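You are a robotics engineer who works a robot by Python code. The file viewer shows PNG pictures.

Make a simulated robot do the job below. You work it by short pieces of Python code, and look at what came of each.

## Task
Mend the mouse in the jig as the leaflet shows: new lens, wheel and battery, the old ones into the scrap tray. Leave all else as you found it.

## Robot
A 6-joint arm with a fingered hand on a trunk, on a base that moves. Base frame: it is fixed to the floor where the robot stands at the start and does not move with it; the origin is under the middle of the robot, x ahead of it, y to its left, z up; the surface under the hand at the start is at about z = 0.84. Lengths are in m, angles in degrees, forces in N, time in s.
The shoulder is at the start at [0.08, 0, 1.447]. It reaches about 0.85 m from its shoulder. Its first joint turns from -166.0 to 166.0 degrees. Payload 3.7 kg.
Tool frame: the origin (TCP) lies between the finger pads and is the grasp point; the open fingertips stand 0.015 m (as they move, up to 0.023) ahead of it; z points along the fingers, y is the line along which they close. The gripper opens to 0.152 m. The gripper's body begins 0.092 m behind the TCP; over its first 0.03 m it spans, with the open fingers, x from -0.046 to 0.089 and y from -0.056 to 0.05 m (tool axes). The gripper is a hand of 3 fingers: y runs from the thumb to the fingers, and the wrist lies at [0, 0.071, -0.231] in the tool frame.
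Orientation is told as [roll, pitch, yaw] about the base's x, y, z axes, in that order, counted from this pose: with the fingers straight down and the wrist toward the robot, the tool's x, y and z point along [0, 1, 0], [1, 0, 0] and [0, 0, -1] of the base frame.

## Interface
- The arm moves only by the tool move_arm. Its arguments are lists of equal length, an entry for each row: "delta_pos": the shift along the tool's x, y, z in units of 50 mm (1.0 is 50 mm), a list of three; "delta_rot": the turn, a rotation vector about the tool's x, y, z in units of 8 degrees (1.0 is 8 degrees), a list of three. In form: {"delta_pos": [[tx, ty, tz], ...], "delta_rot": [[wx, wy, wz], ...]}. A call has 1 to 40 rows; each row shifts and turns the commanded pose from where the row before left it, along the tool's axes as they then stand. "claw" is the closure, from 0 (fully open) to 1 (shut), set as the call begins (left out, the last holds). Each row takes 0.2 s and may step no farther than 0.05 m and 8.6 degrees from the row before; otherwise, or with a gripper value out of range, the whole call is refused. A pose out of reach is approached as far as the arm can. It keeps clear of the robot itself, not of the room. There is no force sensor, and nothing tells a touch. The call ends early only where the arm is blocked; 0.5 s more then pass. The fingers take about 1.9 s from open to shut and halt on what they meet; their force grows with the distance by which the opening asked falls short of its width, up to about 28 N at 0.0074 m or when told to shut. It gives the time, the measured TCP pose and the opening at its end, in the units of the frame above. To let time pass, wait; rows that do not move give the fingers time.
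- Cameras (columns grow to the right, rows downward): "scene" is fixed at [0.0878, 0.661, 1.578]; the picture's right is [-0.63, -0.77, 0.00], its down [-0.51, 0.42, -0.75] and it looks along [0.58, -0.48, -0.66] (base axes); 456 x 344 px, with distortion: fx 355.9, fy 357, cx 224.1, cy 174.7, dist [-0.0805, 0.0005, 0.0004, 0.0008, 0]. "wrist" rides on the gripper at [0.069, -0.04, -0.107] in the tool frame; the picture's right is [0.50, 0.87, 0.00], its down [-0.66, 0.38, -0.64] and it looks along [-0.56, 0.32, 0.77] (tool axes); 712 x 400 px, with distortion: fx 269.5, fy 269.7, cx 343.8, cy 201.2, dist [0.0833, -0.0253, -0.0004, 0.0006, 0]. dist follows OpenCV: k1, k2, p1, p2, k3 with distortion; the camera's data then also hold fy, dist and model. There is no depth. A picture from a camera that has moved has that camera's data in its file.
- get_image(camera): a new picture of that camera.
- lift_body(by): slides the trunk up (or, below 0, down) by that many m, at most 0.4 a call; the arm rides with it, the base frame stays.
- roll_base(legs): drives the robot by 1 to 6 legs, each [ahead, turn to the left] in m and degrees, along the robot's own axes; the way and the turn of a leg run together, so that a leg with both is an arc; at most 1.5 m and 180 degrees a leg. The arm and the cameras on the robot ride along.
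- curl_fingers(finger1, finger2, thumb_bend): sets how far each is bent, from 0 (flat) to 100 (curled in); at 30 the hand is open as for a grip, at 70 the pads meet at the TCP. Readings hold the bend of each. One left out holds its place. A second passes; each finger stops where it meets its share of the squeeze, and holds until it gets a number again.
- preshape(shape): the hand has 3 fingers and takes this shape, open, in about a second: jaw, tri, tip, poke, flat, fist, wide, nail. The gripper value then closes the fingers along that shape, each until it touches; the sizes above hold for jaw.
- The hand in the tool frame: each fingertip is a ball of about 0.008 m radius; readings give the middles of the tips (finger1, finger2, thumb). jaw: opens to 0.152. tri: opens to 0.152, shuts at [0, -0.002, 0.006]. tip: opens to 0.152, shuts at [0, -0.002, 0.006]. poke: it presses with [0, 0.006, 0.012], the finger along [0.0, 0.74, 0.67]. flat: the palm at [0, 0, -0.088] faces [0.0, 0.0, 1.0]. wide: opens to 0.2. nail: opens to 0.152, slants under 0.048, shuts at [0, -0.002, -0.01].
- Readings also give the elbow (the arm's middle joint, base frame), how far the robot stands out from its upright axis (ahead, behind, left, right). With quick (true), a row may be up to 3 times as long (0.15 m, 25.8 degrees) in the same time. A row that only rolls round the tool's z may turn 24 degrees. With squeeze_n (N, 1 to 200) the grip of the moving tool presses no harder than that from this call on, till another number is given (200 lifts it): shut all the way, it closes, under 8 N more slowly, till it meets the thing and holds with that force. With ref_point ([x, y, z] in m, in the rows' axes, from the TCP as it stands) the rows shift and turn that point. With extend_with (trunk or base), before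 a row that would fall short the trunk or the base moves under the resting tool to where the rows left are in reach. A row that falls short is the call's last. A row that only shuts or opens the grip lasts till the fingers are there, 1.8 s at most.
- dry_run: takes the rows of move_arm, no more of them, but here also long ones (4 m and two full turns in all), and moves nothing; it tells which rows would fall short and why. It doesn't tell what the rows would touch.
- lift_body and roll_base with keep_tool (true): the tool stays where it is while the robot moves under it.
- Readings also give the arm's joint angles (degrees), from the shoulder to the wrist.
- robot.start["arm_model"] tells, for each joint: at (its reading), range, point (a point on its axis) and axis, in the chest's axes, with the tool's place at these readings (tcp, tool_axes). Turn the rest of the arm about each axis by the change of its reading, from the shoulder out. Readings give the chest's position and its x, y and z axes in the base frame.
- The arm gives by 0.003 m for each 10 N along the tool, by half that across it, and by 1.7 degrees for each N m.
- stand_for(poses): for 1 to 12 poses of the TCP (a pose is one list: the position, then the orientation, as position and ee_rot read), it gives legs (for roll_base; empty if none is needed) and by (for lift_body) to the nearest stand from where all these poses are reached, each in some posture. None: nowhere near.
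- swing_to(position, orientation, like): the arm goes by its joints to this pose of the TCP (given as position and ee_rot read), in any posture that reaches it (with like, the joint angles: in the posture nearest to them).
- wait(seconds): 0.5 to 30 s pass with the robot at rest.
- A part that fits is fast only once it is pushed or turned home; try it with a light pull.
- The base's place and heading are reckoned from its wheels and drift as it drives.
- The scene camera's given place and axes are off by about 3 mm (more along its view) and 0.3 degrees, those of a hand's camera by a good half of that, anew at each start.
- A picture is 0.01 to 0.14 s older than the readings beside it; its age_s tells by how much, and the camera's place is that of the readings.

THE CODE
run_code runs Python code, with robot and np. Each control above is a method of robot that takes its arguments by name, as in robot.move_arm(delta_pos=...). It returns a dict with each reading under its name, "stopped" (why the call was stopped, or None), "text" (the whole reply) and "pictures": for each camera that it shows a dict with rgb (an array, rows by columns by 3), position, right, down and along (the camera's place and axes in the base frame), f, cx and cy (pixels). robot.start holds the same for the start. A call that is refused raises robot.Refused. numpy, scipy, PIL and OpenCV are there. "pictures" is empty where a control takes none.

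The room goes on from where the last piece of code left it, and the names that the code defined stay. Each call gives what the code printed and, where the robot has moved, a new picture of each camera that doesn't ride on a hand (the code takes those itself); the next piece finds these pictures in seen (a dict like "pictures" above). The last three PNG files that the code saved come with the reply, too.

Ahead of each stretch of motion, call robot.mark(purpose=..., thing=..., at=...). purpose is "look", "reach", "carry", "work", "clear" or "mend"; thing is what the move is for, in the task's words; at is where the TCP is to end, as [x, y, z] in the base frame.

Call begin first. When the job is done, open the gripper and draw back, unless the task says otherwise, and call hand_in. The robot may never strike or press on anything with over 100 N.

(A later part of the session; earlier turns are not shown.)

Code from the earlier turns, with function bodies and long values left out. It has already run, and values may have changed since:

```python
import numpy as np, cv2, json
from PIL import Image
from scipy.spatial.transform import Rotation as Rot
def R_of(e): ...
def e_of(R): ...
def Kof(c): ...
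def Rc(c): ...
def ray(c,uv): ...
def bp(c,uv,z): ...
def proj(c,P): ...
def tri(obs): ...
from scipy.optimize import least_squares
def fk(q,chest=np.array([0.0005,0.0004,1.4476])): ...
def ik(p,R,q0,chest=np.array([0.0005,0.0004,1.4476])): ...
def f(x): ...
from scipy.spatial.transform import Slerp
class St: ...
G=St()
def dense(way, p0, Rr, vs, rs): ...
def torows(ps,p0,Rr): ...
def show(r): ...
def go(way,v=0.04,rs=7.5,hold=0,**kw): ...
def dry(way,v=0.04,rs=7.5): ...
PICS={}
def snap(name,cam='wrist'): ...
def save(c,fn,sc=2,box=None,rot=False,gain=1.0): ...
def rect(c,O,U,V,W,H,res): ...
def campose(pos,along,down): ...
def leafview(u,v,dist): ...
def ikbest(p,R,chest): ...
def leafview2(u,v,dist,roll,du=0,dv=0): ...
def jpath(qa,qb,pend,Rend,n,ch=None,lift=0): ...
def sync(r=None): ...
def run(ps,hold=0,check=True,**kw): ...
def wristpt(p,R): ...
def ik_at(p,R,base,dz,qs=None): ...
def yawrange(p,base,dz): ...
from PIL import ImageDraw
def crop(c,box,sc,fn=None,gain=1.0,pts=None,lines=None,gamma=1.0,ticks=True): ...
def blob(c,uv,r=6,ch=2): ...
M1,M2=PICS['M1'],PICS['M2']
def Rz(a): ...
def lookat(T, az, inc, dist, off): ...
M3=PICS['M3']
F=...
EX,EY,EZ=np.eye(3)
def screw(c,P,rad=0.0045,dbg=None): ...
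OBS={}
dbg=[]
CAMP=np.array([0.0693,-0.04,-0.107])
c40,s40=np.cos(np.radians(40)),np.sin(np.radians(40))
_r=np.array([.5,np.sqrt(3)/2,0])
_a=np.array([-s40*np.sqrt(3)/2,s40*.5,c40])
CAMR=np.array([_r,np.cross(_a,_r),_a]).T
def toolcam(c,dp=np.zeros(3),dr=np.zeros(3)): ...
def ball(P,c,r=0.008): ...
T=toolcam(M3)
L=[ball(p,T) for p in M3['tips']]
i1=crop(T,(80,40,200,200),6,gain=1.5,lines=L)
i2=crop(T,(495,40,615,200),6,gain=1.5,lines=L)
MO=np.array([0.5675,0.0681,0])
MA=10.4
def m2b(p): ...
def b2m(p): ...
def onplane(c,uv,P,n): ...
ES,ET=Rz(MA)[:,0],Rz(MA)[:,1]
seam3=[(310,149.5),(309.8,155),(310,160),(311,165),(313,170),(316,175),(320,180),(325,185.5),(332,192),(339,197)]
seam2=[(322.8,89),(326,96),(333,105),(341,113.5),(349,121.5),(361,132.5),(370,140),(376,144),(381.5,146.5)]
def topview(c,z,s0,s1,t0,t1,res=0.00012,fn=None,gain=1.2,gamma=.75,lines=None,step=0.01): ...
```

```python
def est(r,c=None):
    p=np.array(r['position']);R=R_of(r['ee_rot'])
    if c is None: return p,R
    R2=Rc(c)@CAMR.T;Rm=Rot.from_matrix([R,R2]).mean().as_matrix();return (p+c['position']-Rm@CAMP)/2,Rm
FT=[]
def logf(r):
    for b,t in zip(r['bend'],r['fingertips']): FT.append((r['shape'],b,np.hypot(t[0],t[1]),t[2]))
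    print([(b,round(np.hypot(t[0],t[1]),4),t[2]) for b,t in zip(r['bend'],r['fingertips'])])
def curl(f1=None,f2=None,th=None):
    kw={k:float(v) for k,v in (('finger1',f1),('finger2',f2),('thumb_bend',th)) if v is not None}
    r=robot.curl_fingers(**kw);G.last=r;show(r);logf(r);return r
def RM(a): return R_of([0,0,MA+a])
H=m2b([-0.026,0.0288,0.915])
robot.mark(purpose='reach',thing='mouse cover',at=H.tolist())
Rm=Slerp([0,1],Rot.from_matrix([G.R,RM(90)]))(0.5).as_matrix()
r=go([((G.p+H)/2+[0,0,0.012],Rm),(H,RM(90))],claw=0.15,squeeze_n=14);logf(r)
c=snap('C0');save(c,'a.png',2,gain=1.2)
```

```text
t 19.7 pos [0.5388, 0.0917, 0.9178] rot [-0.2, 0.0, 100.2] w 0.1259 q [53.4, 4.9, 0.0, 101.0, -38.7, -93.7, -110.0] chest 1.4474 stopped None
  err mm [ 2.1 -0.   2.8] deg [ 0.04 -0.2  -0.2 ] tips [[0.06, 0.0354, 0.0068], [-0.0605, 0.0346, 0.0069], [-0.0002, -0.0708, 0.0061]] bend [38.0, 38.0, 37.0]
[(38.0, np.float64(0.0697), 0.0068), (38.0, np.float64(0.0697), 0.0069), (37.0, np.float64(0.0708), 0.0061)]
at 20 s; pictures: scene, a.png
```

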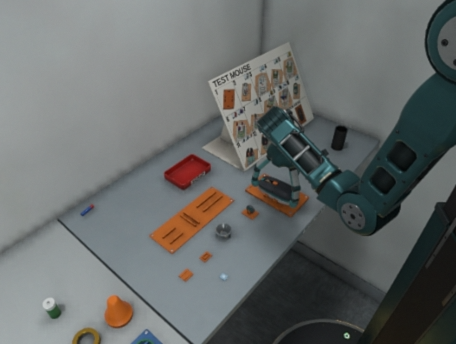

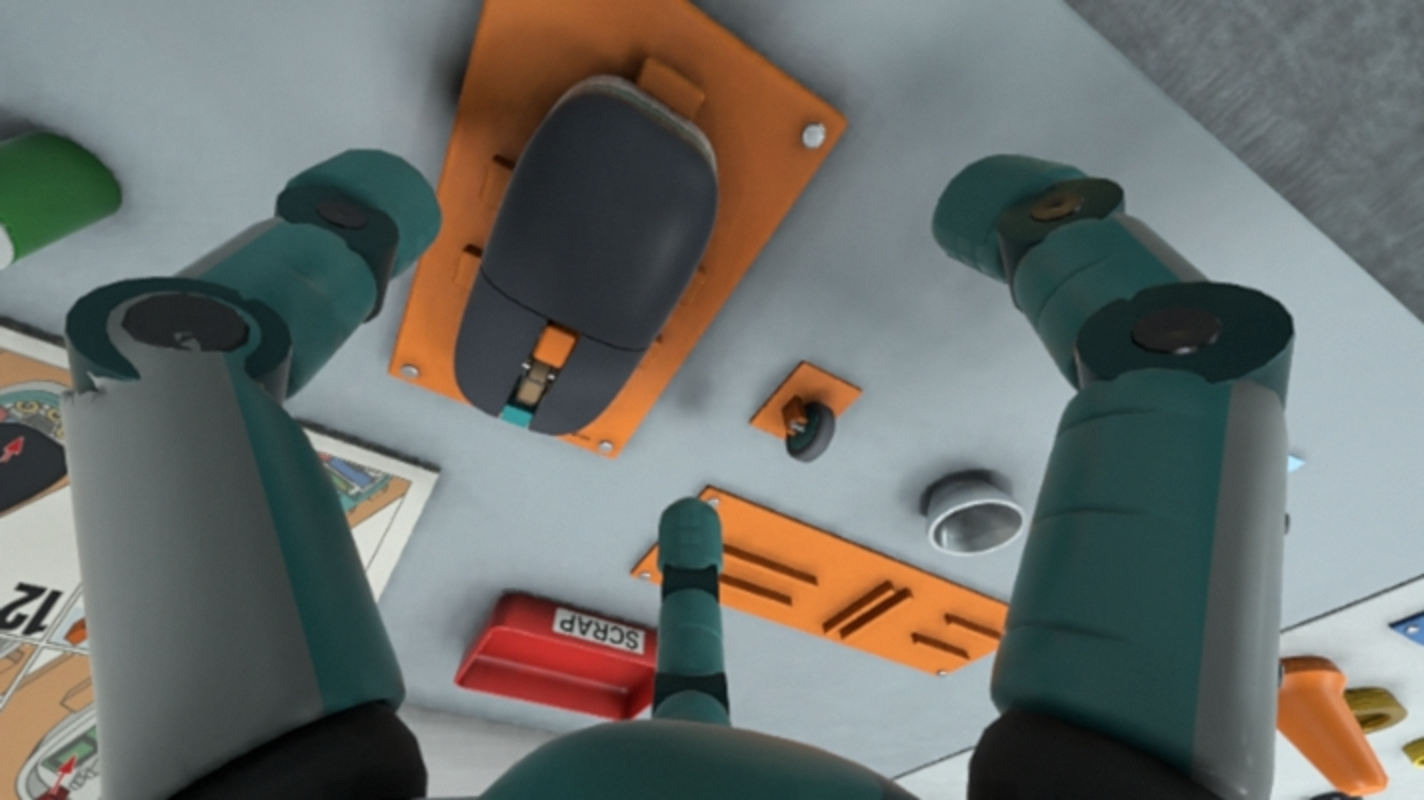

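```python
r=curl(62,62,None)
c=snap('C1');save(c,'a.png',2,gain=1.2)
T=toolcam(c);crop(T,(130,50,480,300),4,'b.png',gain=1.4,lines=[ball(p,T) for p in c['tips']])
```

```text
t 21.0 pos [0.5386, 0.0912, 0.918] rot [-0.2, -0.2, 100.5] w 0.0821 q [53.5, 4.9, 0.0, 101.0, -38.5, -93.6, -110.3] chest 1.4474 stopped None
  err mm [ 1.9 -0.5  3. ] deg [ 0.23 -0.16  0.1 ] tips [[0.0321, 0.0182, 0.0066], [-0.0316, 0.0183, 0.0068], [0.0005, -0.0729, 0.0057]] bend [55.0, 55.0, 39.0]
[(55.0, np.float64(0.0369), 0.0066), (55.0, np.float64(0.0365), 0.0068), (39.0, np.float64(0.0729), 0.0057)]
at 21 s; pictures: scene, a.png, b.png
```

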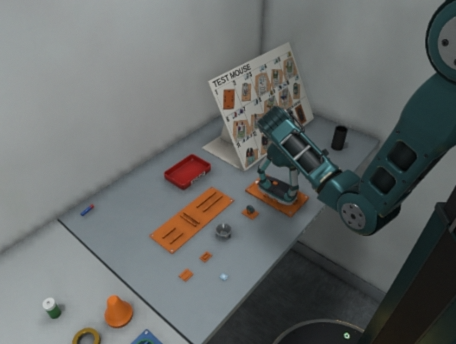

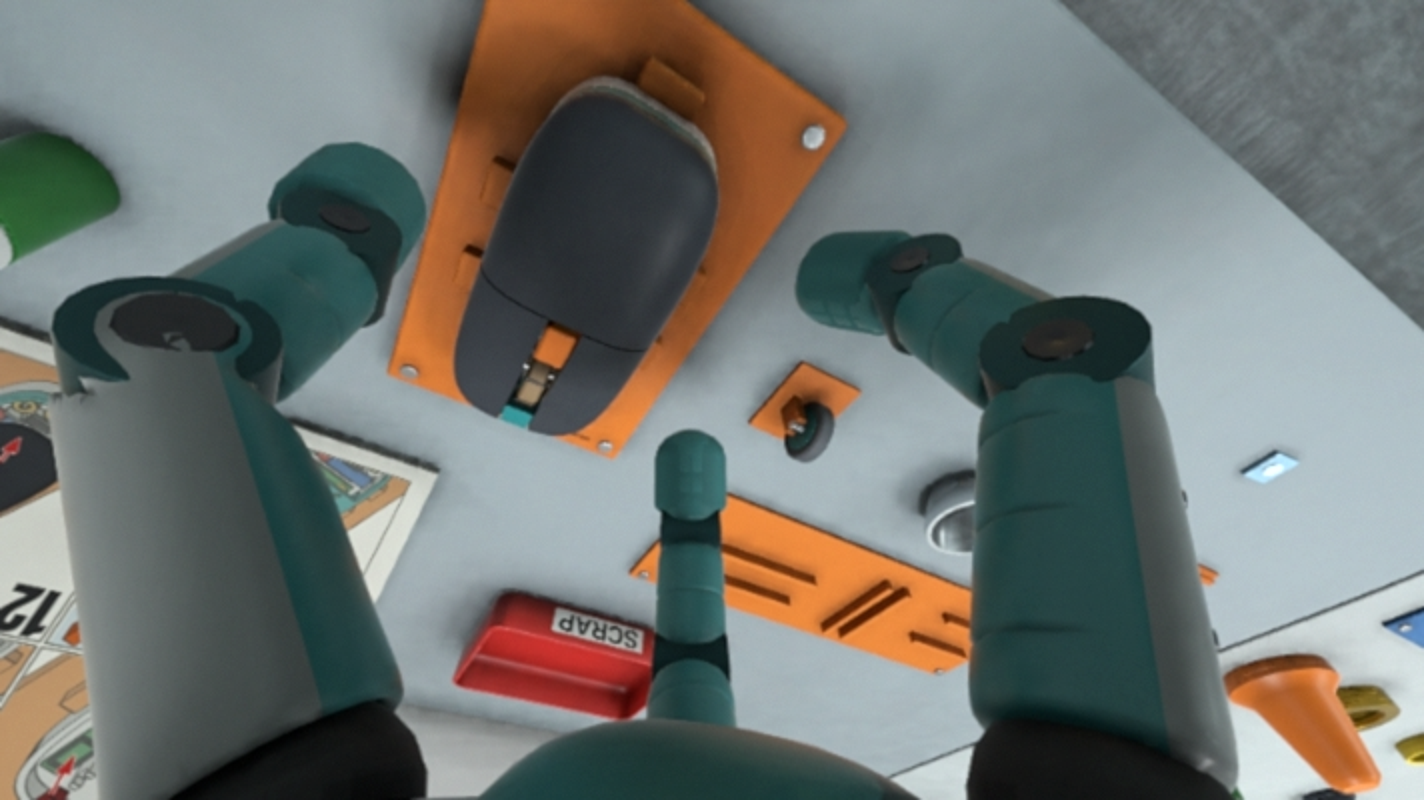

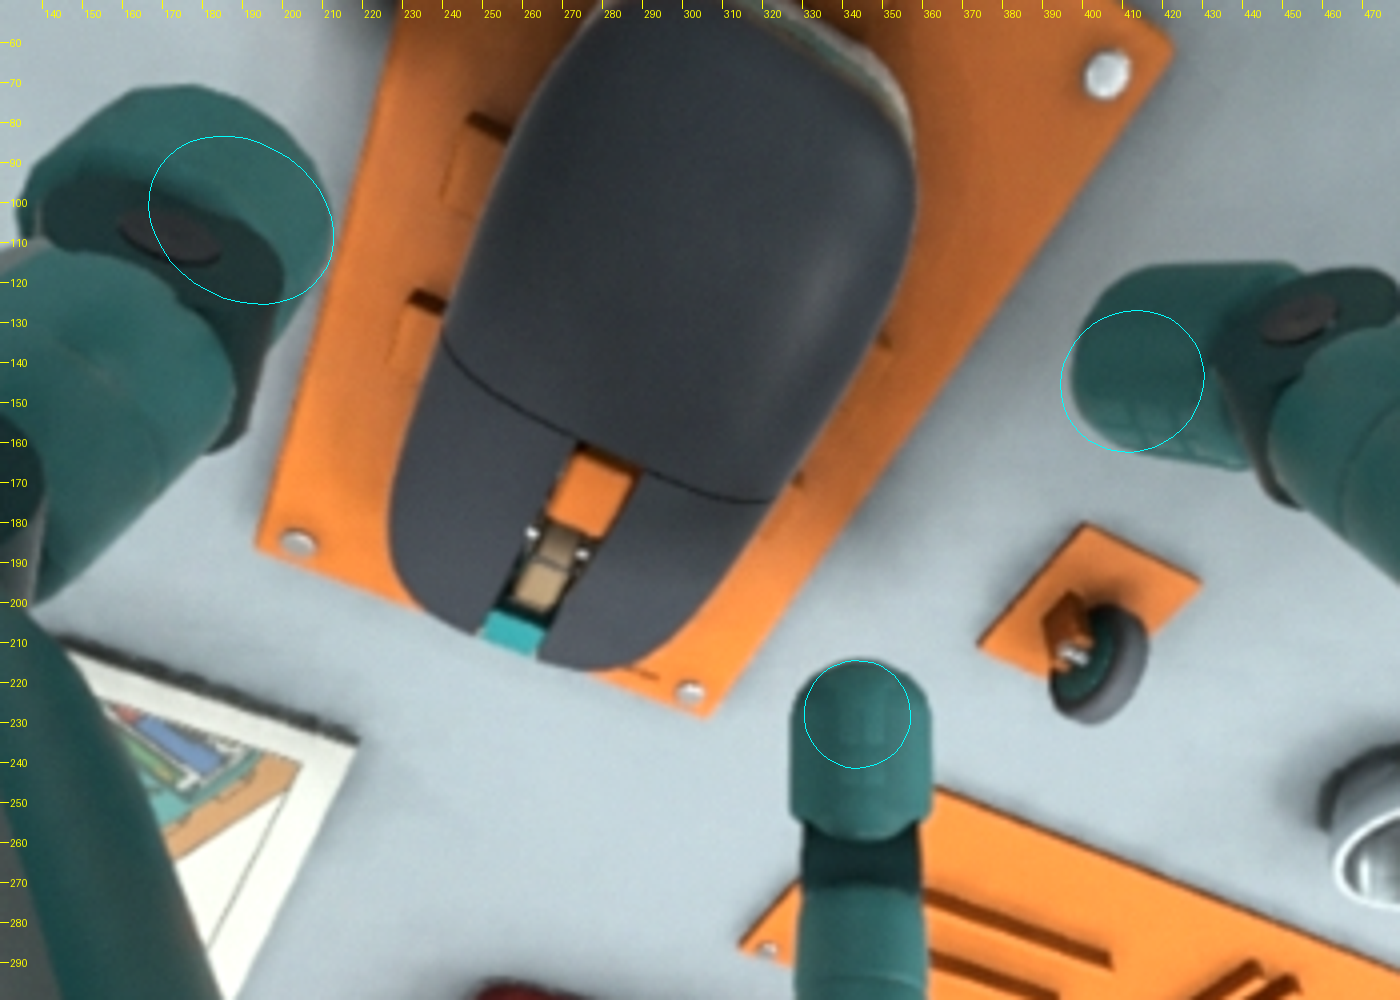

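```python
r=robot.get_image(camera='wrist');print({k:v for k,v in r.items() if k!='pictures'})
c=snap('C2');save(c,'a.png',2,gain=1.2)
d=robot.dry_run(delta_pos=[[0,0,0]],delta_rot=[[0,0,0]]);print({k:v for k,v in d.items() if k!='pictures'})
```

```text
{'stopped': None, 'text': 'taken', 'taken': ''}
{'stopped': None, 'text': 'every row is in reach\nfingertips at the last pose, as now bent (base frame): [[0.503, 0.103, 0.909], [0.566, 0.115, 0.909], [0.551, 0.02, 0.91]]', 'every row is in reach': '', 'fingertips at the last pose, as now bent (base frame)': [[0.503, 0.103, 0.909], [0.566, 0.115, 0.909], [0.551, 0.02, 0.91]]}
at 21 s; pictures: scene, a.png
```

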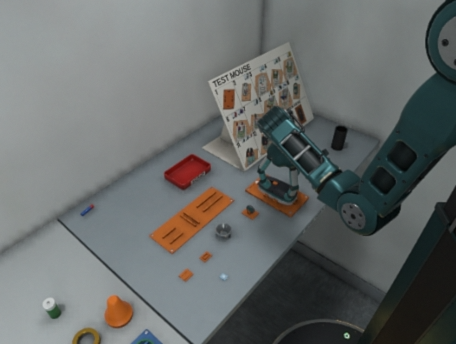

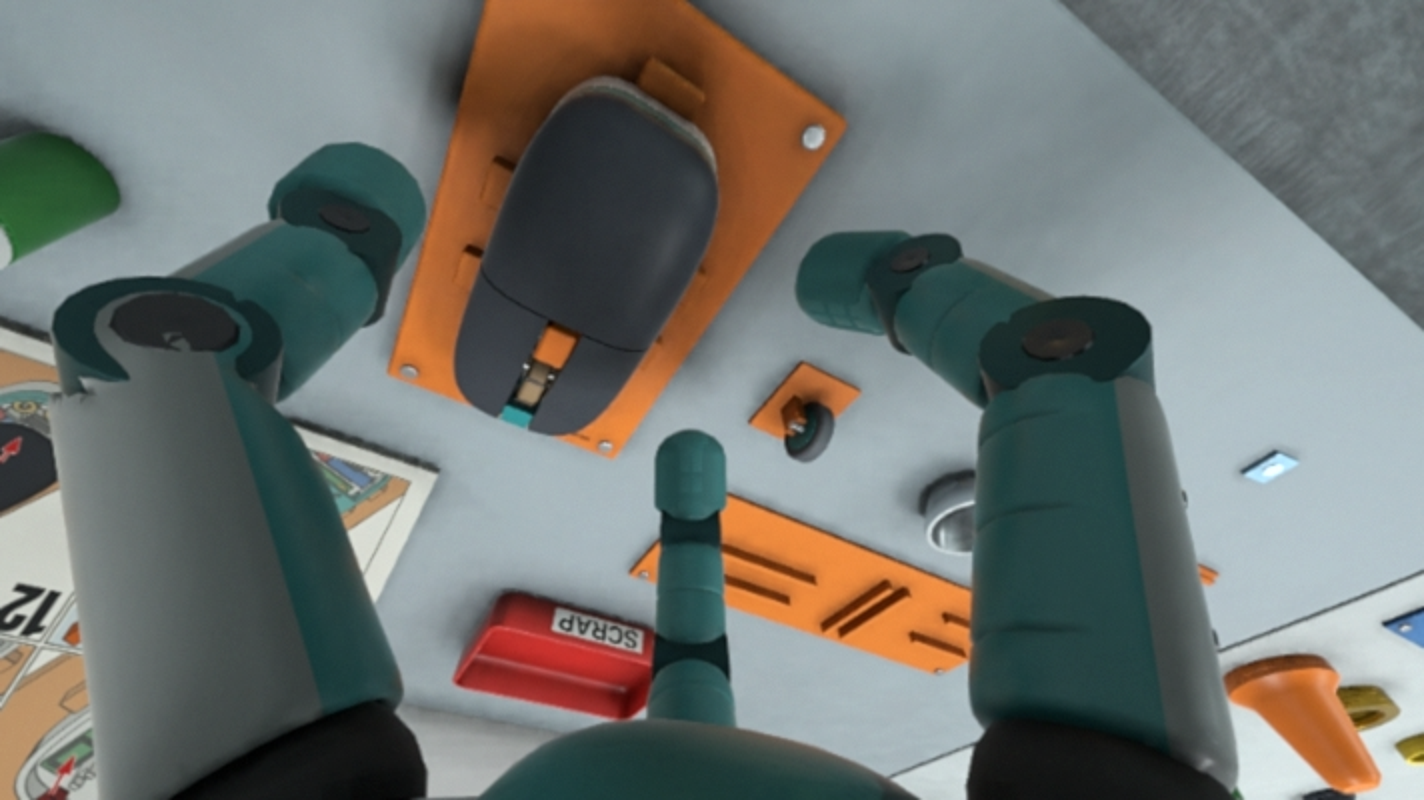

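```python
LM={'jFR':np.array([0.6497,0.0397,0.8455]),'jFL':np.array([0.634,0.1258,0.8455]),'jRL':np.array([0.4861,0.0976,0.8455]),'jRR':np.array([0.5015,0.0105,0.8455]),'r1':np.array([0.6365,0.193,0.841]),'r2':np.array([0.7127,0.2058,0.841])}
HE=np.zeros(6);POSE={}
def camfrom(c,p,R,he=None):
    he=HE if he is None else he
    d=dict(c);Rr=R@CAMR@Rot.from_rotvec(he[3:]).as_matrix();d['position']=p+R@(CAMP+he[:3]);d['right'],d['down'],d['along']=Rr.T;return d
def prior(c):
    R2=Rc(c)@CAMR.T;Rm=Rot.from_matrix([c['tR'],R2]).mean().as_matrix();return (c['tp']+c['position']-Rm@CAMP)/2,Rm
def CAM(n): return camfrom(PICS[n],*POSE.get(n,prior(PICS[n])))
def findscrews(n,names=None,verbose=True):
    c=CAM(n);out={}
    for k,P in LM.items():
        if k[0] not in 'jr' or len(k)>3 or (names and k not in names): continue
        uv=proj(c,P)[0]
        if not(10<uv[0]<702 and 8<uv[1]<392) or (P-c['position'])@c['along']<0.05: continue
        v=c['position']-P
        if v[2]/np.linalg.norm(v)<0.5: continue
        o=screw(c,P)
        if o and 2.9<o[1]<3.3 and np.linalg.norm(o[0]-uv)<7:
            a=rect(c,bp(c,[o[0]],P[2])[0]-0.005*EX-0.005*EY,EX,EY,0.01,0.01,0.0002).astype(float);Y,X=(np.mgrid[0:50,0:50]+.5)*.2-5;ring=(np.hypot(X,Y)>4.3)&(np.hypot(X,Y)<5)
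            if np.mean(a[ring][:,0]>1.25*a[ring][:,2])>0.9: OBS[(n,k)]=o[0];out[k]=(o[0]-uv).round(1)
    if verbose:print(n,out)
for k in [('M3','jFR'),('M3','jRL'),('M2','r2')]: OBS.pop(k,None)
for n in ['C0','C1']: findscrews(n)
# hand-picked corner points
for k,(a,b) in F.items():
    if k in('RLcorner','FRcorner','dpiFR','dpiFL','dpiRR','dpiRL','wheelaxle','restc','seamR'):
        OBS[('M2','p_'+k)]=np.array(a);OBS[('M3','p_'+k)]=np.array(b);LM['p_'+k]=tri([(M2,a),(M3,b)])[0]
OBS[('M3','jFR')]=np.array([210.2,143.]);OBS[('M3','jRL')]=np.array([446.2,153.1])
for k,uv in {'p_RLcorner':(423.3,61.8),'p_FRcorner':(193,186.3),'p_dpiFR':(265.8,178.5),'p_dpiFL':(280.3,184),'p_dpiRL':(287.6,169.2),'p_dpiRR':(272.5,162.6)}.items(): OBS[('C1',k)]=np.array(uv)
def BA(pics,fixhe=False,verbose=True):
    global HE
    obs=[(n,k,uv) for (n,k),uv in OBS.items() if n in pics];lms=sorted({k for _,k,_ in obs});pri={n:prior(PICS[n]) for n in pics}
    def unpack(x):
        he=x[:6]*1e-3;P={n:(pri[n][0]+x[6+6*i:9+6*i]*1e-3,Rot.from_rotvec(x[9+6*i:12+6*i]*1e-3).as_matrix()@pri[n][1]) for i,n in enumerate(pics)}
        o=6+6*len(pics);return he,P,{k:LM[k]+x[o+3*i:o+3*i+3]*1e-3 for i,k in enumerate(lms)}
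    def res(x):
        he,P,L=unpack(x);C={n:camfrom(PICS[n],*P[n],he) for n in pics};r=[]
        for n in pics:
            oo=[(k,uv) for m,k,uv in obs if m==n]
            if oo: r.append(((proj(C[n],[L[k] for k,_ in oo])-np.array([uv for _,uv in oo]))/np.array([0.5 if k.startswith('p_') else 0.2 for k,_ in oo])[:,None]).ravel())
        r.append((x[:6]-HE*1e3)/1e-3 if fixhe else x[:6]/np.array([1.5,1.5,1.5,3,3,3]))
        r.append((x[6:6+6*len(pics)].reshape(-1,6)/np.array([.4,.4,.4,1.3,1.3,1.3])).ravel())
        J=[L[k] for k in('jFR','jFL','jRL','jRR') if k in L]
        if len(J)==4:
            J=np.array(J);r.append((J[:,2]-J[:,2].mean())/1e-4);r.append((J[0]+J[2]-J[1]-J[3])[:2]/1e-4);r.append([(np.linalg.norm(J[0]-J[2])-np.linalg.norm(J[1]-J[3]))/1e-4])
        r.append(x[6+6*len(pics):]/30)
        return np.concatenate(r)
    x0=np.zeros(6+6*len(pics)+3*len(lms));x0[:6]=HE*1e3
    s_=least_squares(res,x0,loss='soft_l1',f_scale=2);HE,P,L=unpack(s_.x);POSE.update(P);LM.update(L)
    sd=np.sqrt(np.diag(np.linalg.inv(s_.jac.T@s_.jac)))
    if verbose:
        print('cost',s_.cost,'HE mm/mrad',(HE*1e3).round(2),'sd',sd[:6].round(2))
        for i,n in enumerate(pics):print(n,s_.x[6+6*i:12+6*i].round(1))
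        for i,k in enumerate(lms):print(k,LM[k],sd[6+6*len(pics)+3*i:][:3].round(2))
BA(['M2','M3','C0','C1'])
```

```text
C0 {'jFR': array([-2.3,  2. ]), 'jFL': array([-3.7,  1.1]), 'jRL': array([-2.6,  1.3])}
C1 {'jFR': array([-1.9,  2.5]), 'jFL': array([-3. ,  1.2]), 'jRL': array([-2.1,  1.5])}
cost 16.463925751975506 HE mm/mrad [-1.47 -0.21  1.44 -0.87 -0.09  0.22] sd [1.41 0.95 1.51 1.91 2.34 1.98]
M2 [ 0.7 -0.4  0.2 -0.3 -0.5  0.3]
M3 [-0.2  0.2  0.2  0.1  0.2  0.1]
C0 [-0.2  0.2 -0.1  0.1  0.2  0.4]
C1 [-0.1 -0.1 -0.3  0.3  0.1 -0.8]
jFL [0.6336 0.1218 0.8498] [1.04 0.94 1.4 ]
jFR [0.6486 0.0395 0.8498] [1.05 0.82 1.4 ]
jRL [0.4886 0.0955 0.8498] [1.46 0.87 1.4 ]
jRR [0.5035 0.0131 0.8498] [1.39 0.88 1.4 ]
p_FRcorner [0.6563 0.0332 0.8474] [1.15 0.87 1.49]
p_RLcorner [0.48   0.1008 0.8473] [1.53 0.97 1.52]
p_dpiFL [0.5844 0.0749 0.882 ] [1.11 0.86 1.4 ]
p_dpiFR [0.5866 0.066  0.8811] [1.1  0.83 1.38]
p_dpiRL [0.571  0.0723 0.8822] [1.13 0.84 1.38]
p_dpiRR [0.5726 0.0632 0.882 ] [1.13 0.86 1.41]
p_restc [0.6299 0.1801 0.8425] [1.32 1.92 1.89]
p_seamR [0.5744 0.0394 0.8669] [1.13 0.88 1.43]
p_wheelaxle [0.5659 0.1708 0.8568] [1.23 1.7  1.72]
r1 [0.6345 0.1879 0.8458] [1.13 1.48 1.59]
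at 21 s; pictures: none, as the robot has not moved
```

```python
def setmouse():
    global MO,MA,ES,ET
    J=np.array([LM[k] for k in('jFR','jFL','jRL','jRR')]);MO=J.mean(0)*[1,1,0];v=J[0]+J[1]-J[2]-J[3];MA=np.degrees(np.arctan2(v[1],v[0]));ES,ET=Rz(MA)[:,0],Rz(MA)[:,1];print('mouse',MO,MA,b2m(J))
setmouse()
def locate(n,verbose=True):
    # pose of the hand from the map's landmarks, with the readings as a prior
    c=PICS[n];p0,R0_=prior(c);POSE[n]=(p0,R0_);findscrews(n,verbose=verbose)
    oo=[(k,uv) for (m,k),uv in OBS.items() if m==n]
    def un(x): return p0+x[:3]*1e-3,Rot.from_rotvec(x[3:]*1e-3).as_matrix()@R0_
    def res(x):
        r=[x/np.array([.4,.4,.4,1.3,1.3,1.3])]
        if oo:r.append(((proj(camfrom(c,*un(x)),[LM[k] for k,_ in oo])-np.array([uv for _,uv in oo]))/0.25).ravel())
        return np.concatenate(r)
    s_=least_squares(res,np.zeros(6),loss='soft_l1',f_scale=2);POSE[n]=un(s_.x)
    if verbose:print(' located',n,'corr',s_.x.round(1),'cost',round(s_.cost,1),'mouse frame',b2m(POSE[n][0]),'rot',(e_of(POSE[n][1])-[0,0,MA]).round(2),'off G',((POSE[n][0]-G.p)*1e3).round(1))
    return POSE[n]
def look(n,adopt=False):
    snap(n);p,R=locate(n)
    if adopt:G.p,G.R=p.copy(),R.copy()
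    return CAM(n)
def tipsm(n): p,R=POSE[n];return b2m(p+PICS[n]['tips']@R.T)
G.p,G.R=POSE['C1'][0].copy(),POSE['C1'][1].copy();print(b2m(G.p),e_of(G.R))
CG=m2b([-0.026,0.0283,0.8775])
robot.mark(purpose='reach',thing='mouse cover',at=CG.tolist())
r=go([(CG+[0,0,.012],RM(90),0.015),(CG,RM(90),0.006)]);logf(r)
c=look('C3');print(tipsm('C3'));save(c,'a.png',2,gain=1.2)
```

```text
mouse [0.5686 0.0675 0.    ] 10.296629825073259 [[ 0.0737 -0.0419  0.8498]
 [ 0.0737  0.0419  0.8498]
 [-0.0737  0.0419  0.8498]
 [-0.0737 -0.0419  0.8498]]
[-0.0262  0.0281  0.917 ] [ -0.2578  -0.2623 100.411 ]
t 22.2 pos [0.5386, 0.0919, 0.8772] rot [0.2, 0.2, 100.5] w 0.0725 q [53.1, 4.6, 0.0, 92.5, -38.9, -87.2, -104.6] chest 1.4474 stopped None
  err mm [ 0.7  1.2 -0.3] deg [-0.23  0.16  0.2 ] tips [[0.0213, 0.013, 0.0056], [-0.0201, 0.0119, 0.0055], [0.0005, -0.0729, 0.0057]] bend [62.0, 62.0, 39.0]
[(62.0, np.float64(0.025), 0.0056), (62.0, np.float64(0.0234), 0.0055), (39.0, np.float64(0.0729), 0.0057)]
C3 {'jFR': array([0. , 0.9]), 'jRL': array([-0.8,  0.9])}
 located C3 corr [-0.5 -0.1 -0.1  0.1  0.6 -1.2] cost 1.6 mouse frame [-0.0263  0.0295  0.8766] rot [ 0.16  0.11 90.09] off G [-0.5  1.1 -0.9]
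[[-0.0476  0.0424  0.871 ]
 [-0.0062  0.0414  0.871 ]
 [-0.0267 -0.0435  0.871 ]]
at 22 s; pictures: scene, a.png
```

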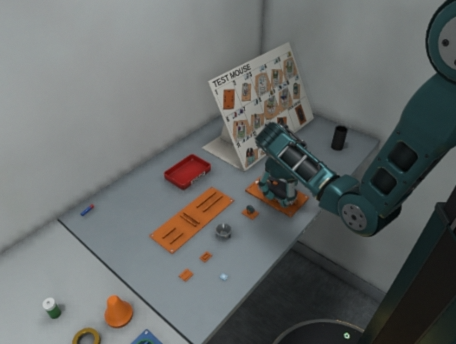

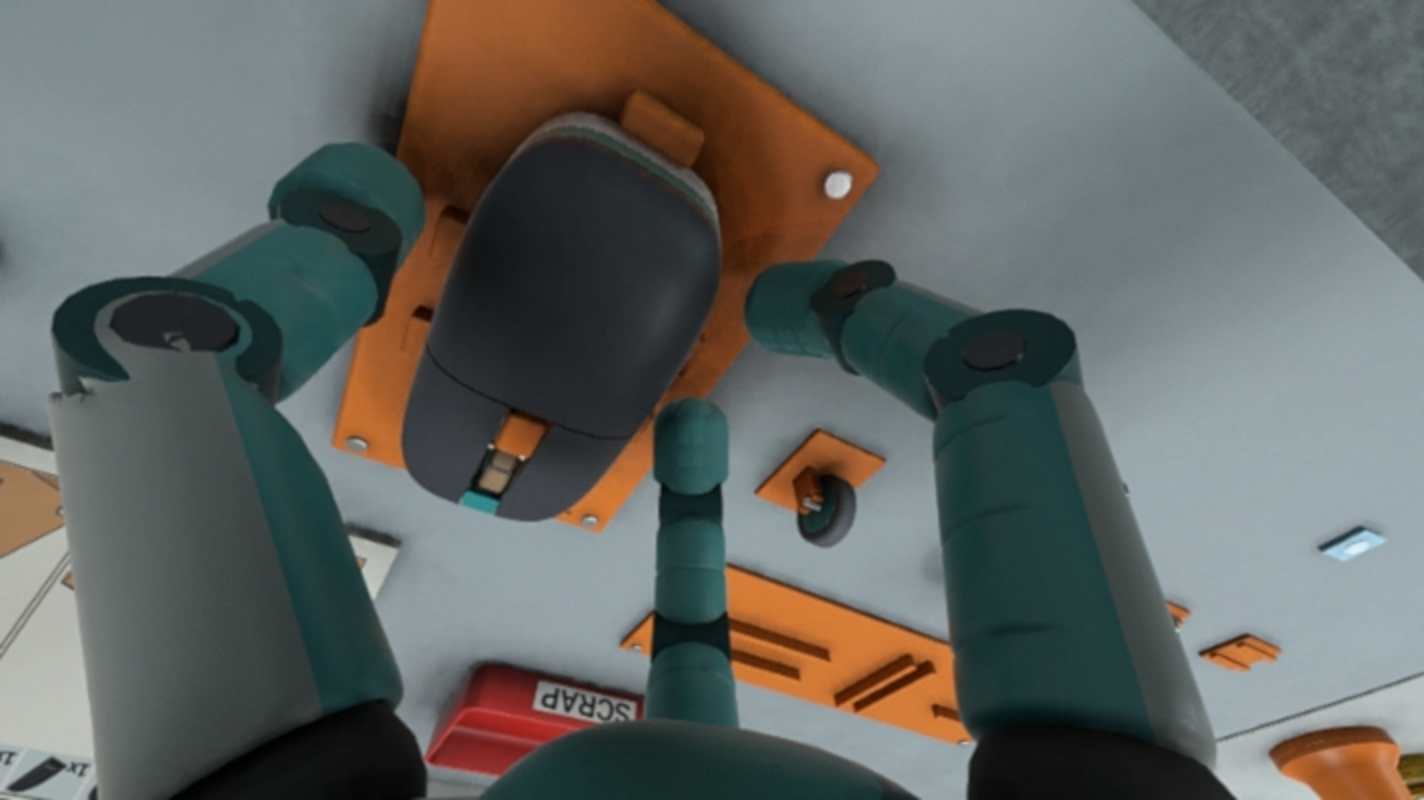

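```python
G.p,G.R=POSE['C3'][0].copy(),POSE['C3'][1].copy()
CG=m2b([-0.0275,0.027,0.8768])
go([(CG,RM(90))],squeeze_n=18)
c=look('C4')
robot.mark(purpose='reach',thing='mouse cover',at=CG.tolist())
r=curl(68.5,66,46)
c=look('C5');print(tipsm('C5'));save(c,'a.png',2,gain=1.2)
```

```text
t 22.8 pos [0.5375, 0.0888, 0.8774] rot [0.2, 0.2, 100.5] w 0.0725 q [53.6, 4.5, 0.0, 92.7, -38.8, -86.9, -105.1] chest 1.4474 stopped None
  err mm [ 0.8 -0.3  0.6] deg [-0.23  0.16  0.2 ] tips [[0.0213, 0.013, 0.0056], [-0.0201, 0.0119, 0.0055], [0.0005, -0.0729, 0.0057]] bend [62.0, 62.0, 39.0]
C4 {'jRL': array([-1.9, -0.3])}
 located C4 corr [-0.5  0.6  0.2  0.2  0.2 -0.2] cost 2.0 mouse frame [-0.0274  0.0267  0.8765] rot [ 0.17  0.12 90.17] off G [ 0.2 -0.3 -0.3]
t 24.0 pos [0.537, 0.0879, 0.8774] rot [0.1, 0.2, 100.5] w 0.0514 q [53.7, 4.5, 0.0, 92.8, -38.8, -87.0, -105.2] chest 1.4474 stopped None
  err mm [ 0.3 -1.2  0.6] deg [-0.21  0.06  0.2 ] tips [[0.0119, 0.0079, 0.0083], [-0.0161, 0.0089, 0.0087], [-0.0003, -0.0581, 0.0064]] bend [66.0, 64.0, 45.0]
[(66.0, np.float64(0.0143), 0.0083), (64.0, np.float64(0.0184), 0.0087), (45.0, np.float64(0.0581), 0.0064)]
C5 {'jRL': array([-2.5, -0.8])}
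 located C5 corr [-0.5  1.   0.3  0.2  0.3 -0.3] cost 3.6 mouse frame [-0.0276  0.0264  0.8773] rot [ 0.08  0.08 90.15] off G [-0.  -0.7  0.5]
[[-0.0396  0.0342  0.869 ]
 [-0.0116  0.0353  0.8686]
 [-0.0272 -0.0317  0.871 ]]
at 24 s; pictures: scene, a.png
```

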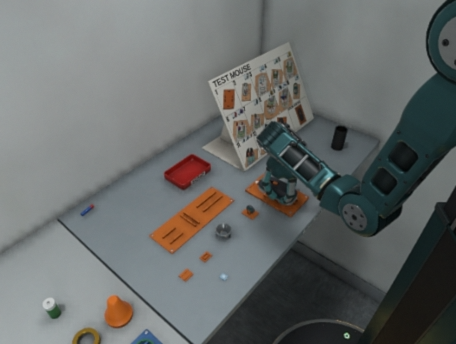

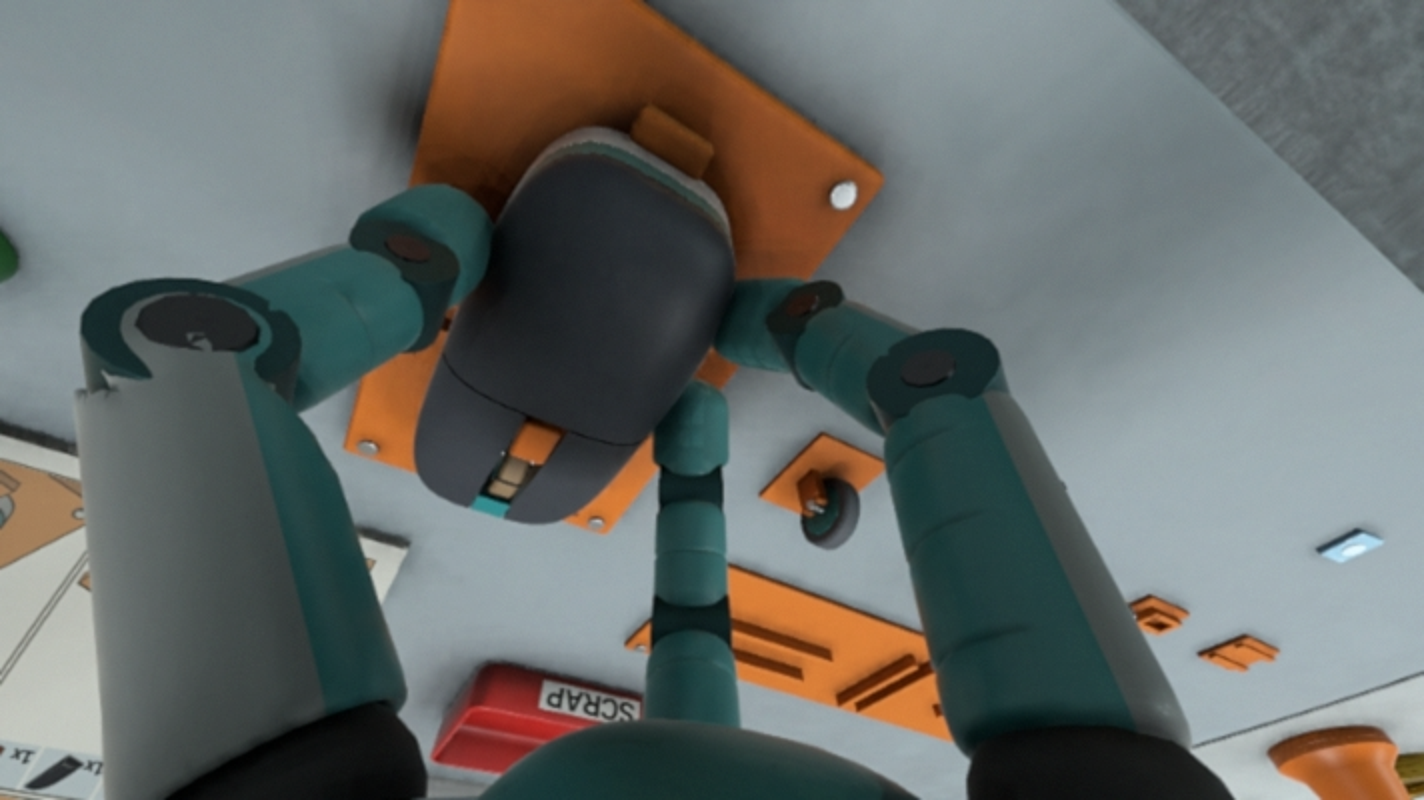

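```python
def outline(z,a=0.059,b=0.029,n=3.6,s0=-1,s1=1):
    t=np.linspace(0,2*np.pi,120);s_=a*np.sign(np.cos(t))*np.abs(np.cos(t))**(2/n);t_=b*np.sign(np.sin(t))*np.abs(np.sin(t))**(2/n);return np.c_[np.clip(s_,s0,s1),t_,np.full(120,z)]
def balls(n):
    p,R=POSE[n];c=CAM(n);return [(ball(p+R@t,c),'red') for t in PICS[n]['tips']]
for n,f in [('C4','a.png'),('C5','b.png')]:
    crop(CAM(n),(160,50,450,280),5,f,gain=1.5,gamma=.8,lines=balls(n)+[m2b(outline(0.867))])
```

```text
at 24 s; pictures: a.png, b.png
```

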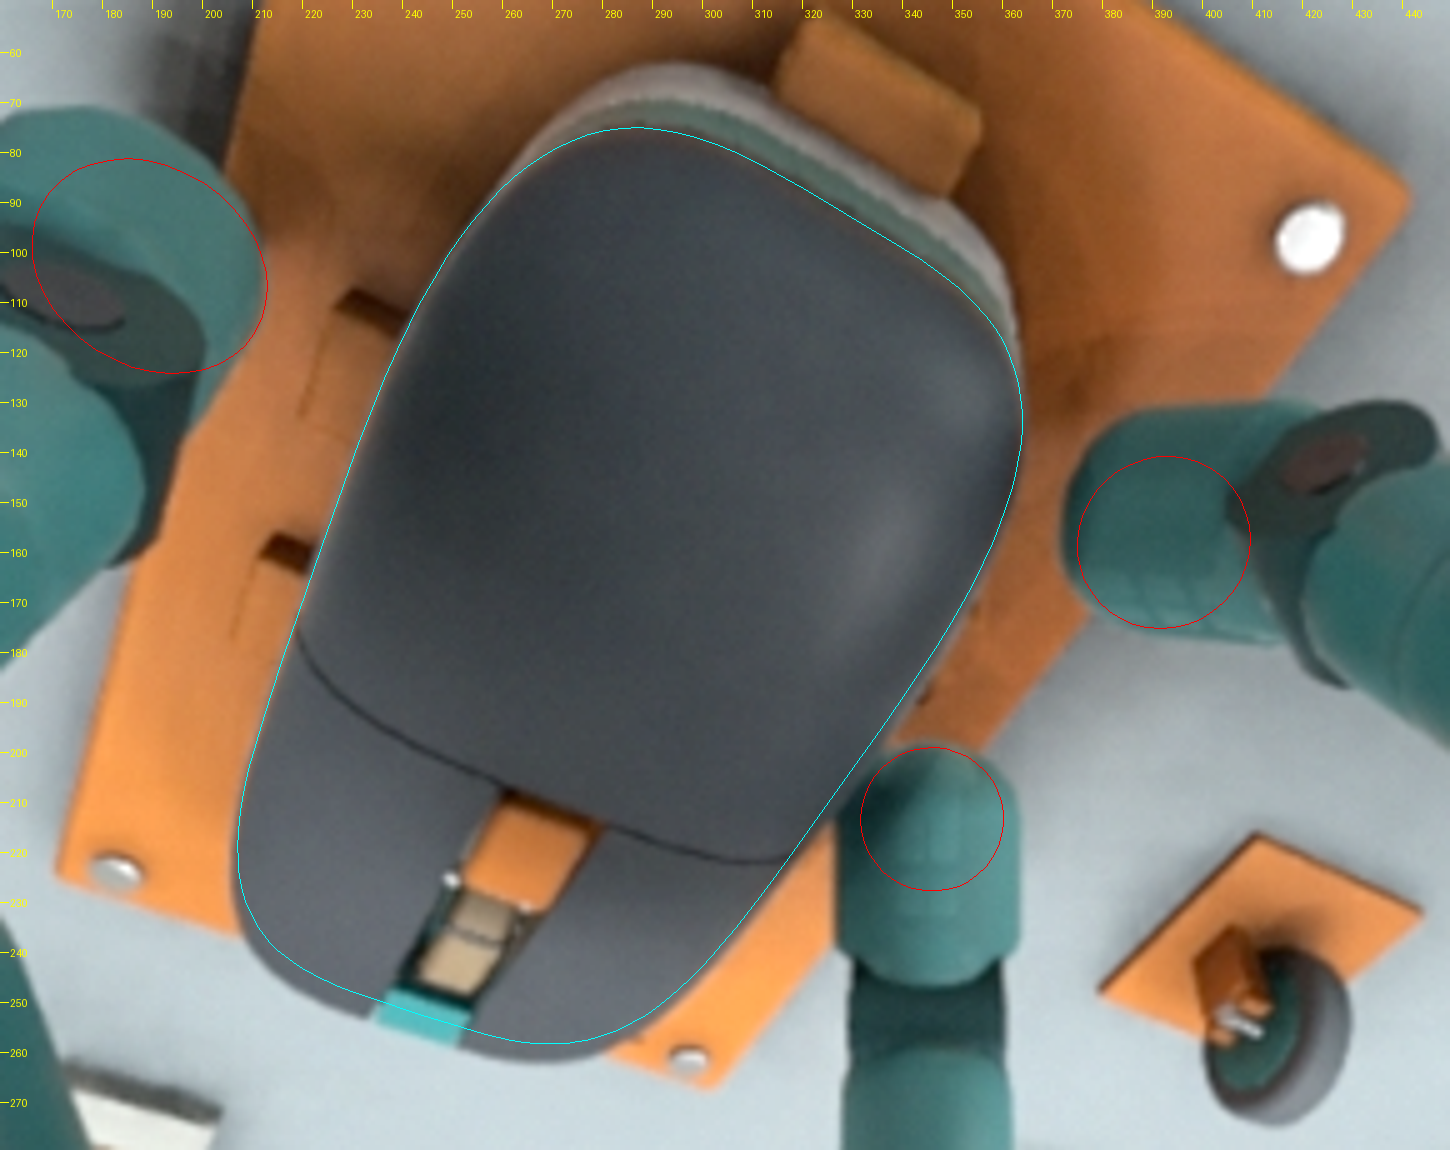

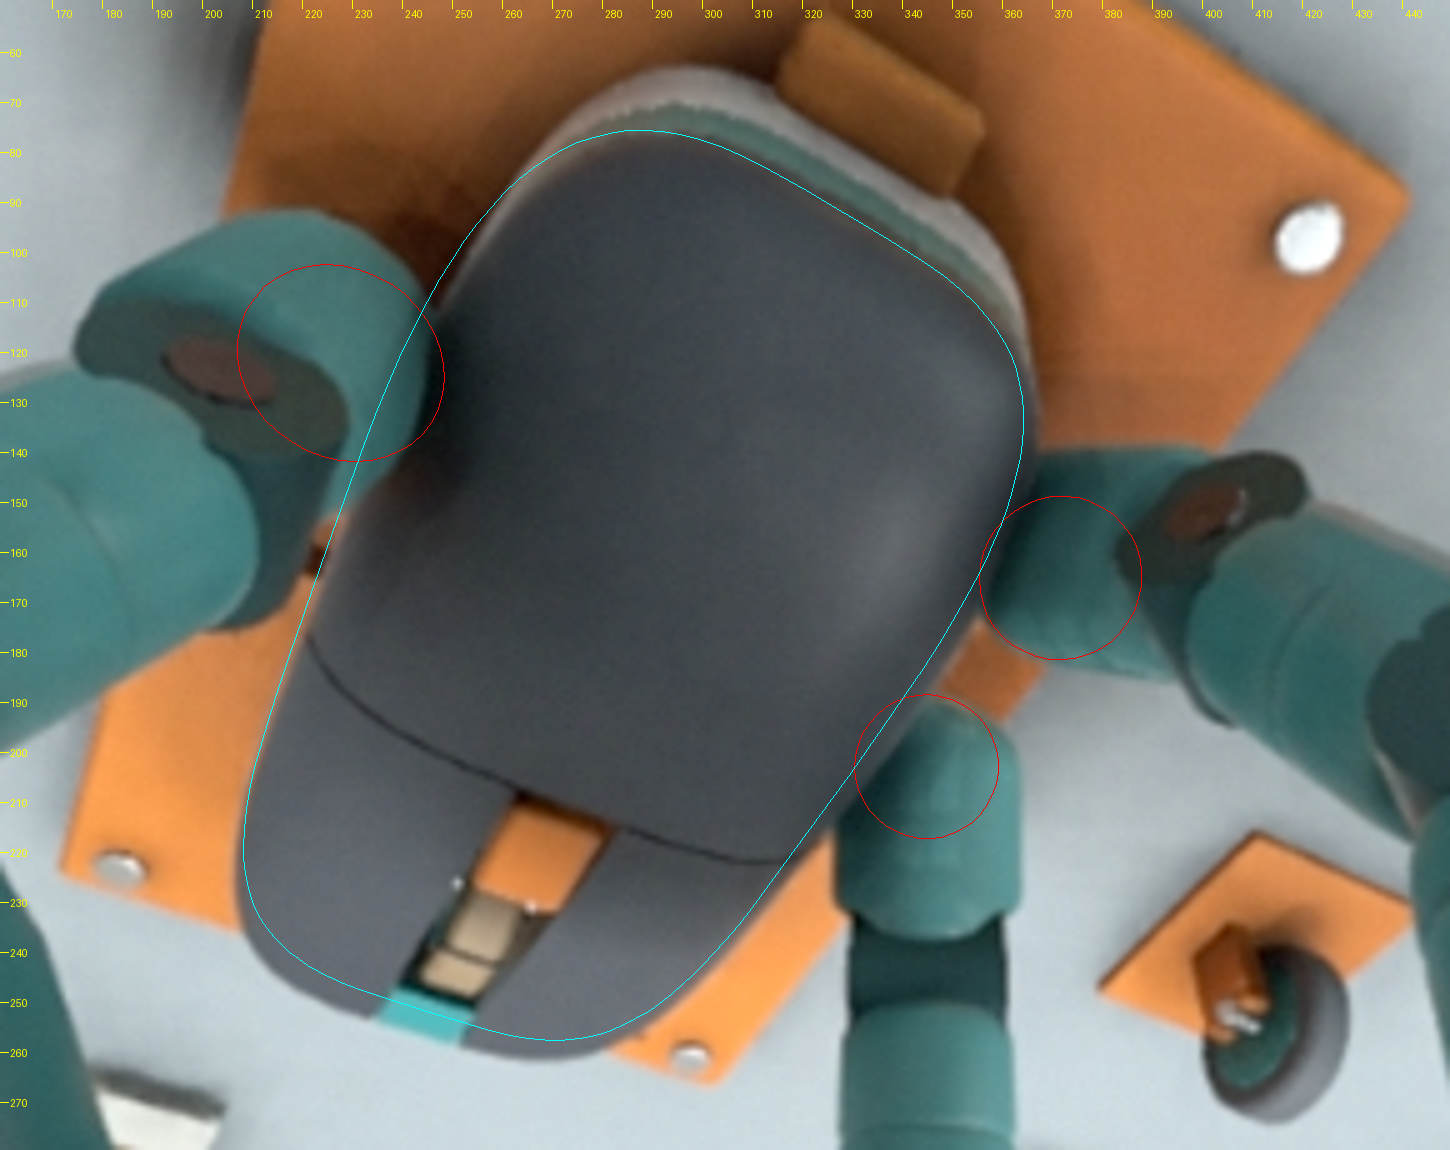

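```python
robot.mark(purpose='work',thing='mouse cover',at=(CG+[0,0,.007]).tolist())
r=go([(CG+[0,0,.007],RM(90),0.002)]);logf(r)
c=look('C6');print(tipsm('C6'))
crop(CAM('C6'),(160,30,450,280),5,'a.png',gain=1.5,gamma=.8,lines=[m2b(outline(0.867))])
```

```text
t 25.7 pos [0.5359, 0.0884, 0.8822] rot [0.2, 0.2, 100.5] w 0.0514 q [53.6, 4.4, 0.0, 94.1, -38.8, -88.0, -105.9] chest 1.4474 stopped None
  err mm [-0.8 -0.7 -1.6] deg [-0.23  0.16  0.2 ] tips [[0.0119, 0.0079, 0.0083], [-0.0161, 0.0089, 0.0087], [-0.0002, -0.0591, 0.005]] bend [66.0, 64.0, 45.0]
[(66.0, np.float64(0.0143), 0.0083), (64.0, np.float64(0.0184), 0.0087), (45.0, np.float64(0.0591), 0.005)]
C6 {'jRL': array([-1.6, -1.5])}
 located C6 corr [-0.1  0.9  0.3  0.2  0.1 -0.3] cost 2.6 mouse frame [-0.028   0.0271  0.8827] rot [ 0.12  0.15 90.15] off G [-0.5  0.  -1.1]
[[-0.04    0.035   0.8744]
 [-0.012   0.036   0.874 ]
 [-0.0277 -0.032   0.8779]]
at 26 s; pictures: scene, a.png
```

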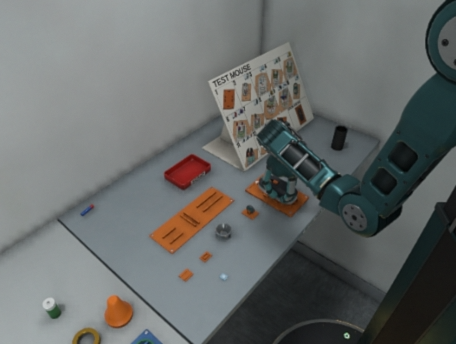

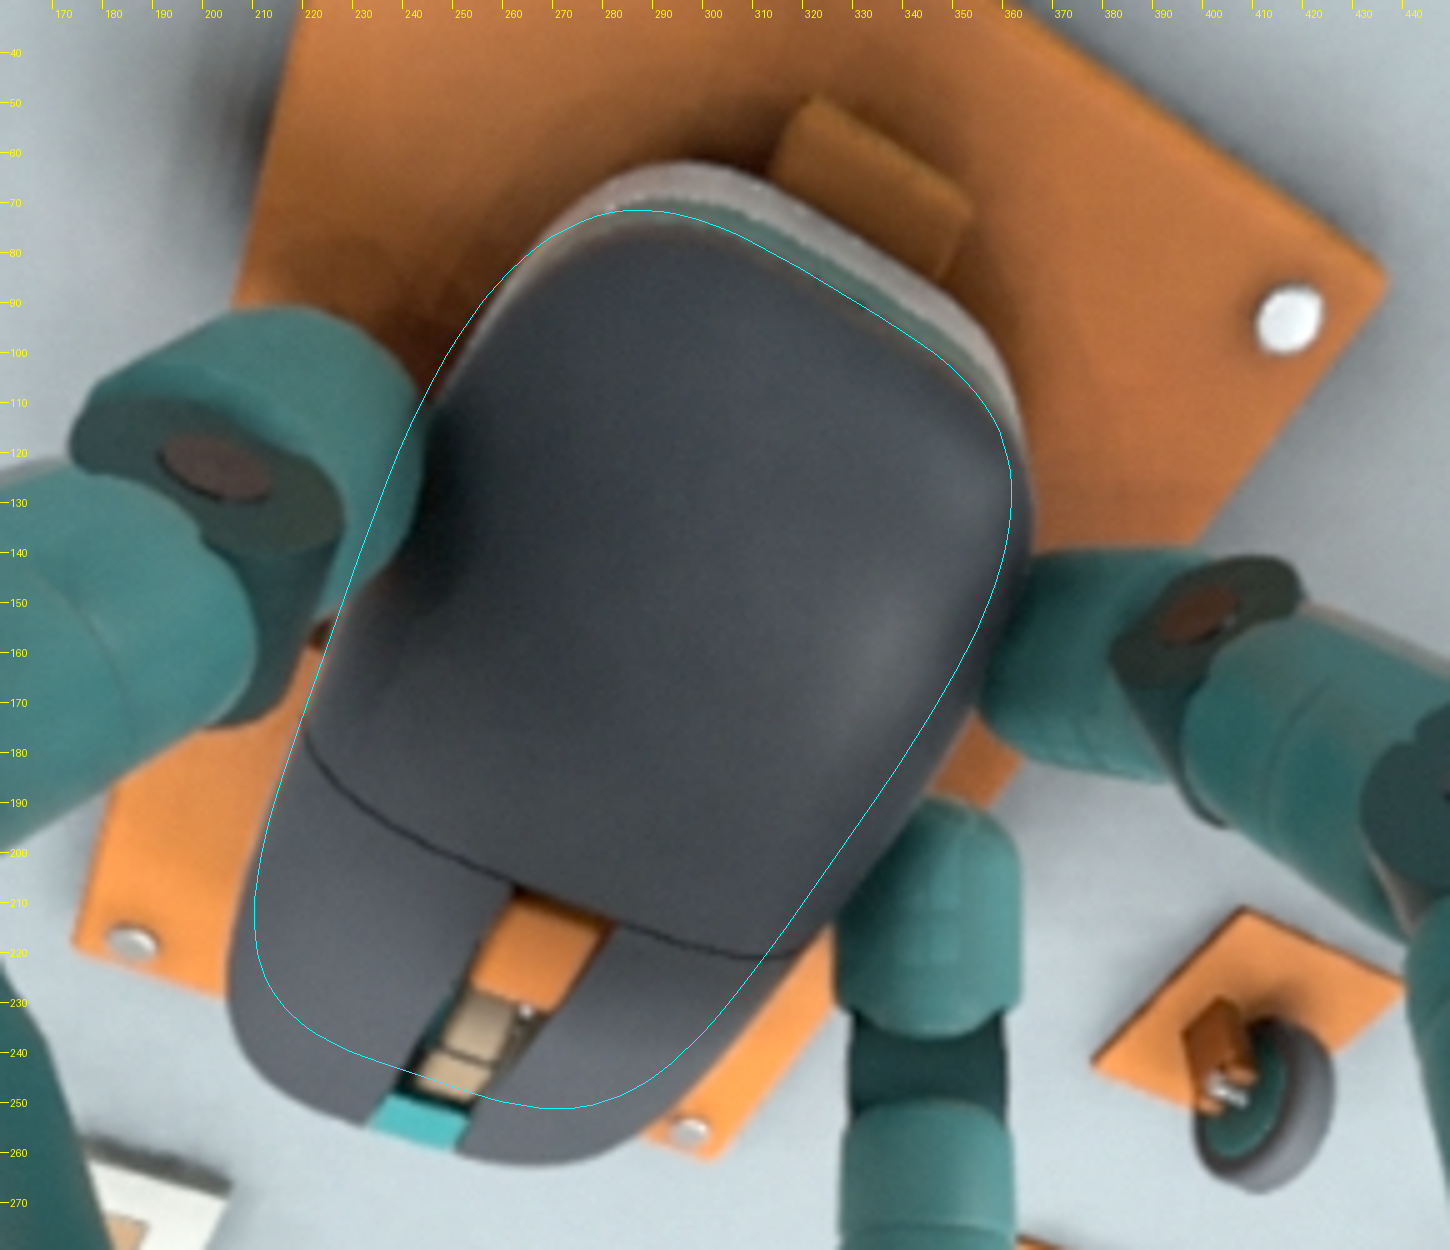

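```python
def gray(c): return cv2.cvtColor(c['rgb'],cv2.COLOR_RGB2GRAY)
def track(ca,cb,uv,guess=None,win=11):
    p0=np.array(uv,np.float32).reshape(-1,1,2);p1=(p0 if guess is None else np.array(guess,np.float32).reshape(-1,1,2)).copy()
    A=gray(ca).astype(float);B=gray(cb).astype(float);B=np.clip(B*np.median(A)/np.median(B),0,255).astype(np.uint8)
    p1,st,er=cv2.calcOpticalFlowPyrLK(A.astype(np.uint8),B,p0,p1,winSize=(win,win),maxLevel=1,flags=cv2.OPTFLOW_USE_INITIAL_FLOW,criteria=(3,50,0.001))
    return p1.reshape(-1,2)
c4=CAM('C4')
uv=np.array([(421.5,97),(441,90),(183,224),(171,224),(297,261),(302,266),(411,216),(379,248),(676,272),(611,330),(285,333),(200,268)],float);zz=[.8498,.8474,.8498,.8474,.8498,.8474,.8435,.8435,.844,.8435,.86,.842]
P=np.array([bp(c4,[u],z)[0] for u,z in zip(uv,zz)])
for n in ['C3','C5','C6']:
    c=CAM(n);u=track(c4,c,uv,proj(c,P));p0,R0_=POSE['C4']
    f=lambda x:(proj(camfrom(c,p0+x[:3]*1e-3,Rot.from_rotvec(x[3:]*1e-3).as_matrix()@R0_),P)-u).ravel()
    s_=least_squares(f,np.zeros(6),loss='cauchy',f_scale=.2);print(n,'shift mm (s,t,z)',(s_.x[:3]@Rz(MA)).round(2),'mrad',s_.x[3:].round(1),np.abs(s_.fun).round(1))
um=[(295,63),(243,255),(268,222),(219,178),(315,221),(262,208)]
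print(track(PICS['C5'],PICS['C6'],um)-um);print(track(PICS['C4'],PICS['C5'],um)-um)
sc=snap('S6','scene');crop(sc,(235,140,330,230),12,'a.png',gain=1.4)
```

```text
C3 shift mm (s,t,z) [ 1.26  2.96 -0.37] mrad [-0.7  0.7 -0.2] [0.  0.  0.4 0.9 0.1 0.  0.  0.3 0.1 0.4 0.1 0.  0.1 0.  0.1 0.  0.7 0.3 0.  0.1 2.7 0.5 0.1 0.1]
C5 shift mm (s,t,z) [-0.46  0.13  0.32] mrad [ 1.9 -6.2 -2. ] [ 0.7  0.2  0.1  0.2  0.1  0.   0.3  2.1  0.1  0.1  8.5  6.4  0.2  0.1  0.3  0.5  0.   0.   0.1  0.8 26.9  5.6  0.   0.1]
C6 shift mm (s,t,z) [-0.7   0.52  6.11] mrad [-1.3  1.3 -0.2] [ 0.4  0.   0.1  0.6  0.1  0.   0.1  1.3  6.8  0.3  6.3  4.6  0.1  0.2  0.   0.1  1.4  0.2  0.   0.1 27.5  5.9  0.5  0.7]
[[-4.2324 -0.8934]
 [-1.6295  1.1499]
 [-0.5964 -0.6726]
 [-0.5977 -1.0696]
 [-0.1076 -1.0458]
 [-0.3639 -0.826 ]]
[[ 2.2573  0.7668]
 [ 4.1599  1.2758]
 [ 0.9498  2.4165]
 [-9.0803 34.8759]
 [ 0.9128  0.3725]
 [ 2.6655  0.6998]]
at 26 s; pictures: a.png
```

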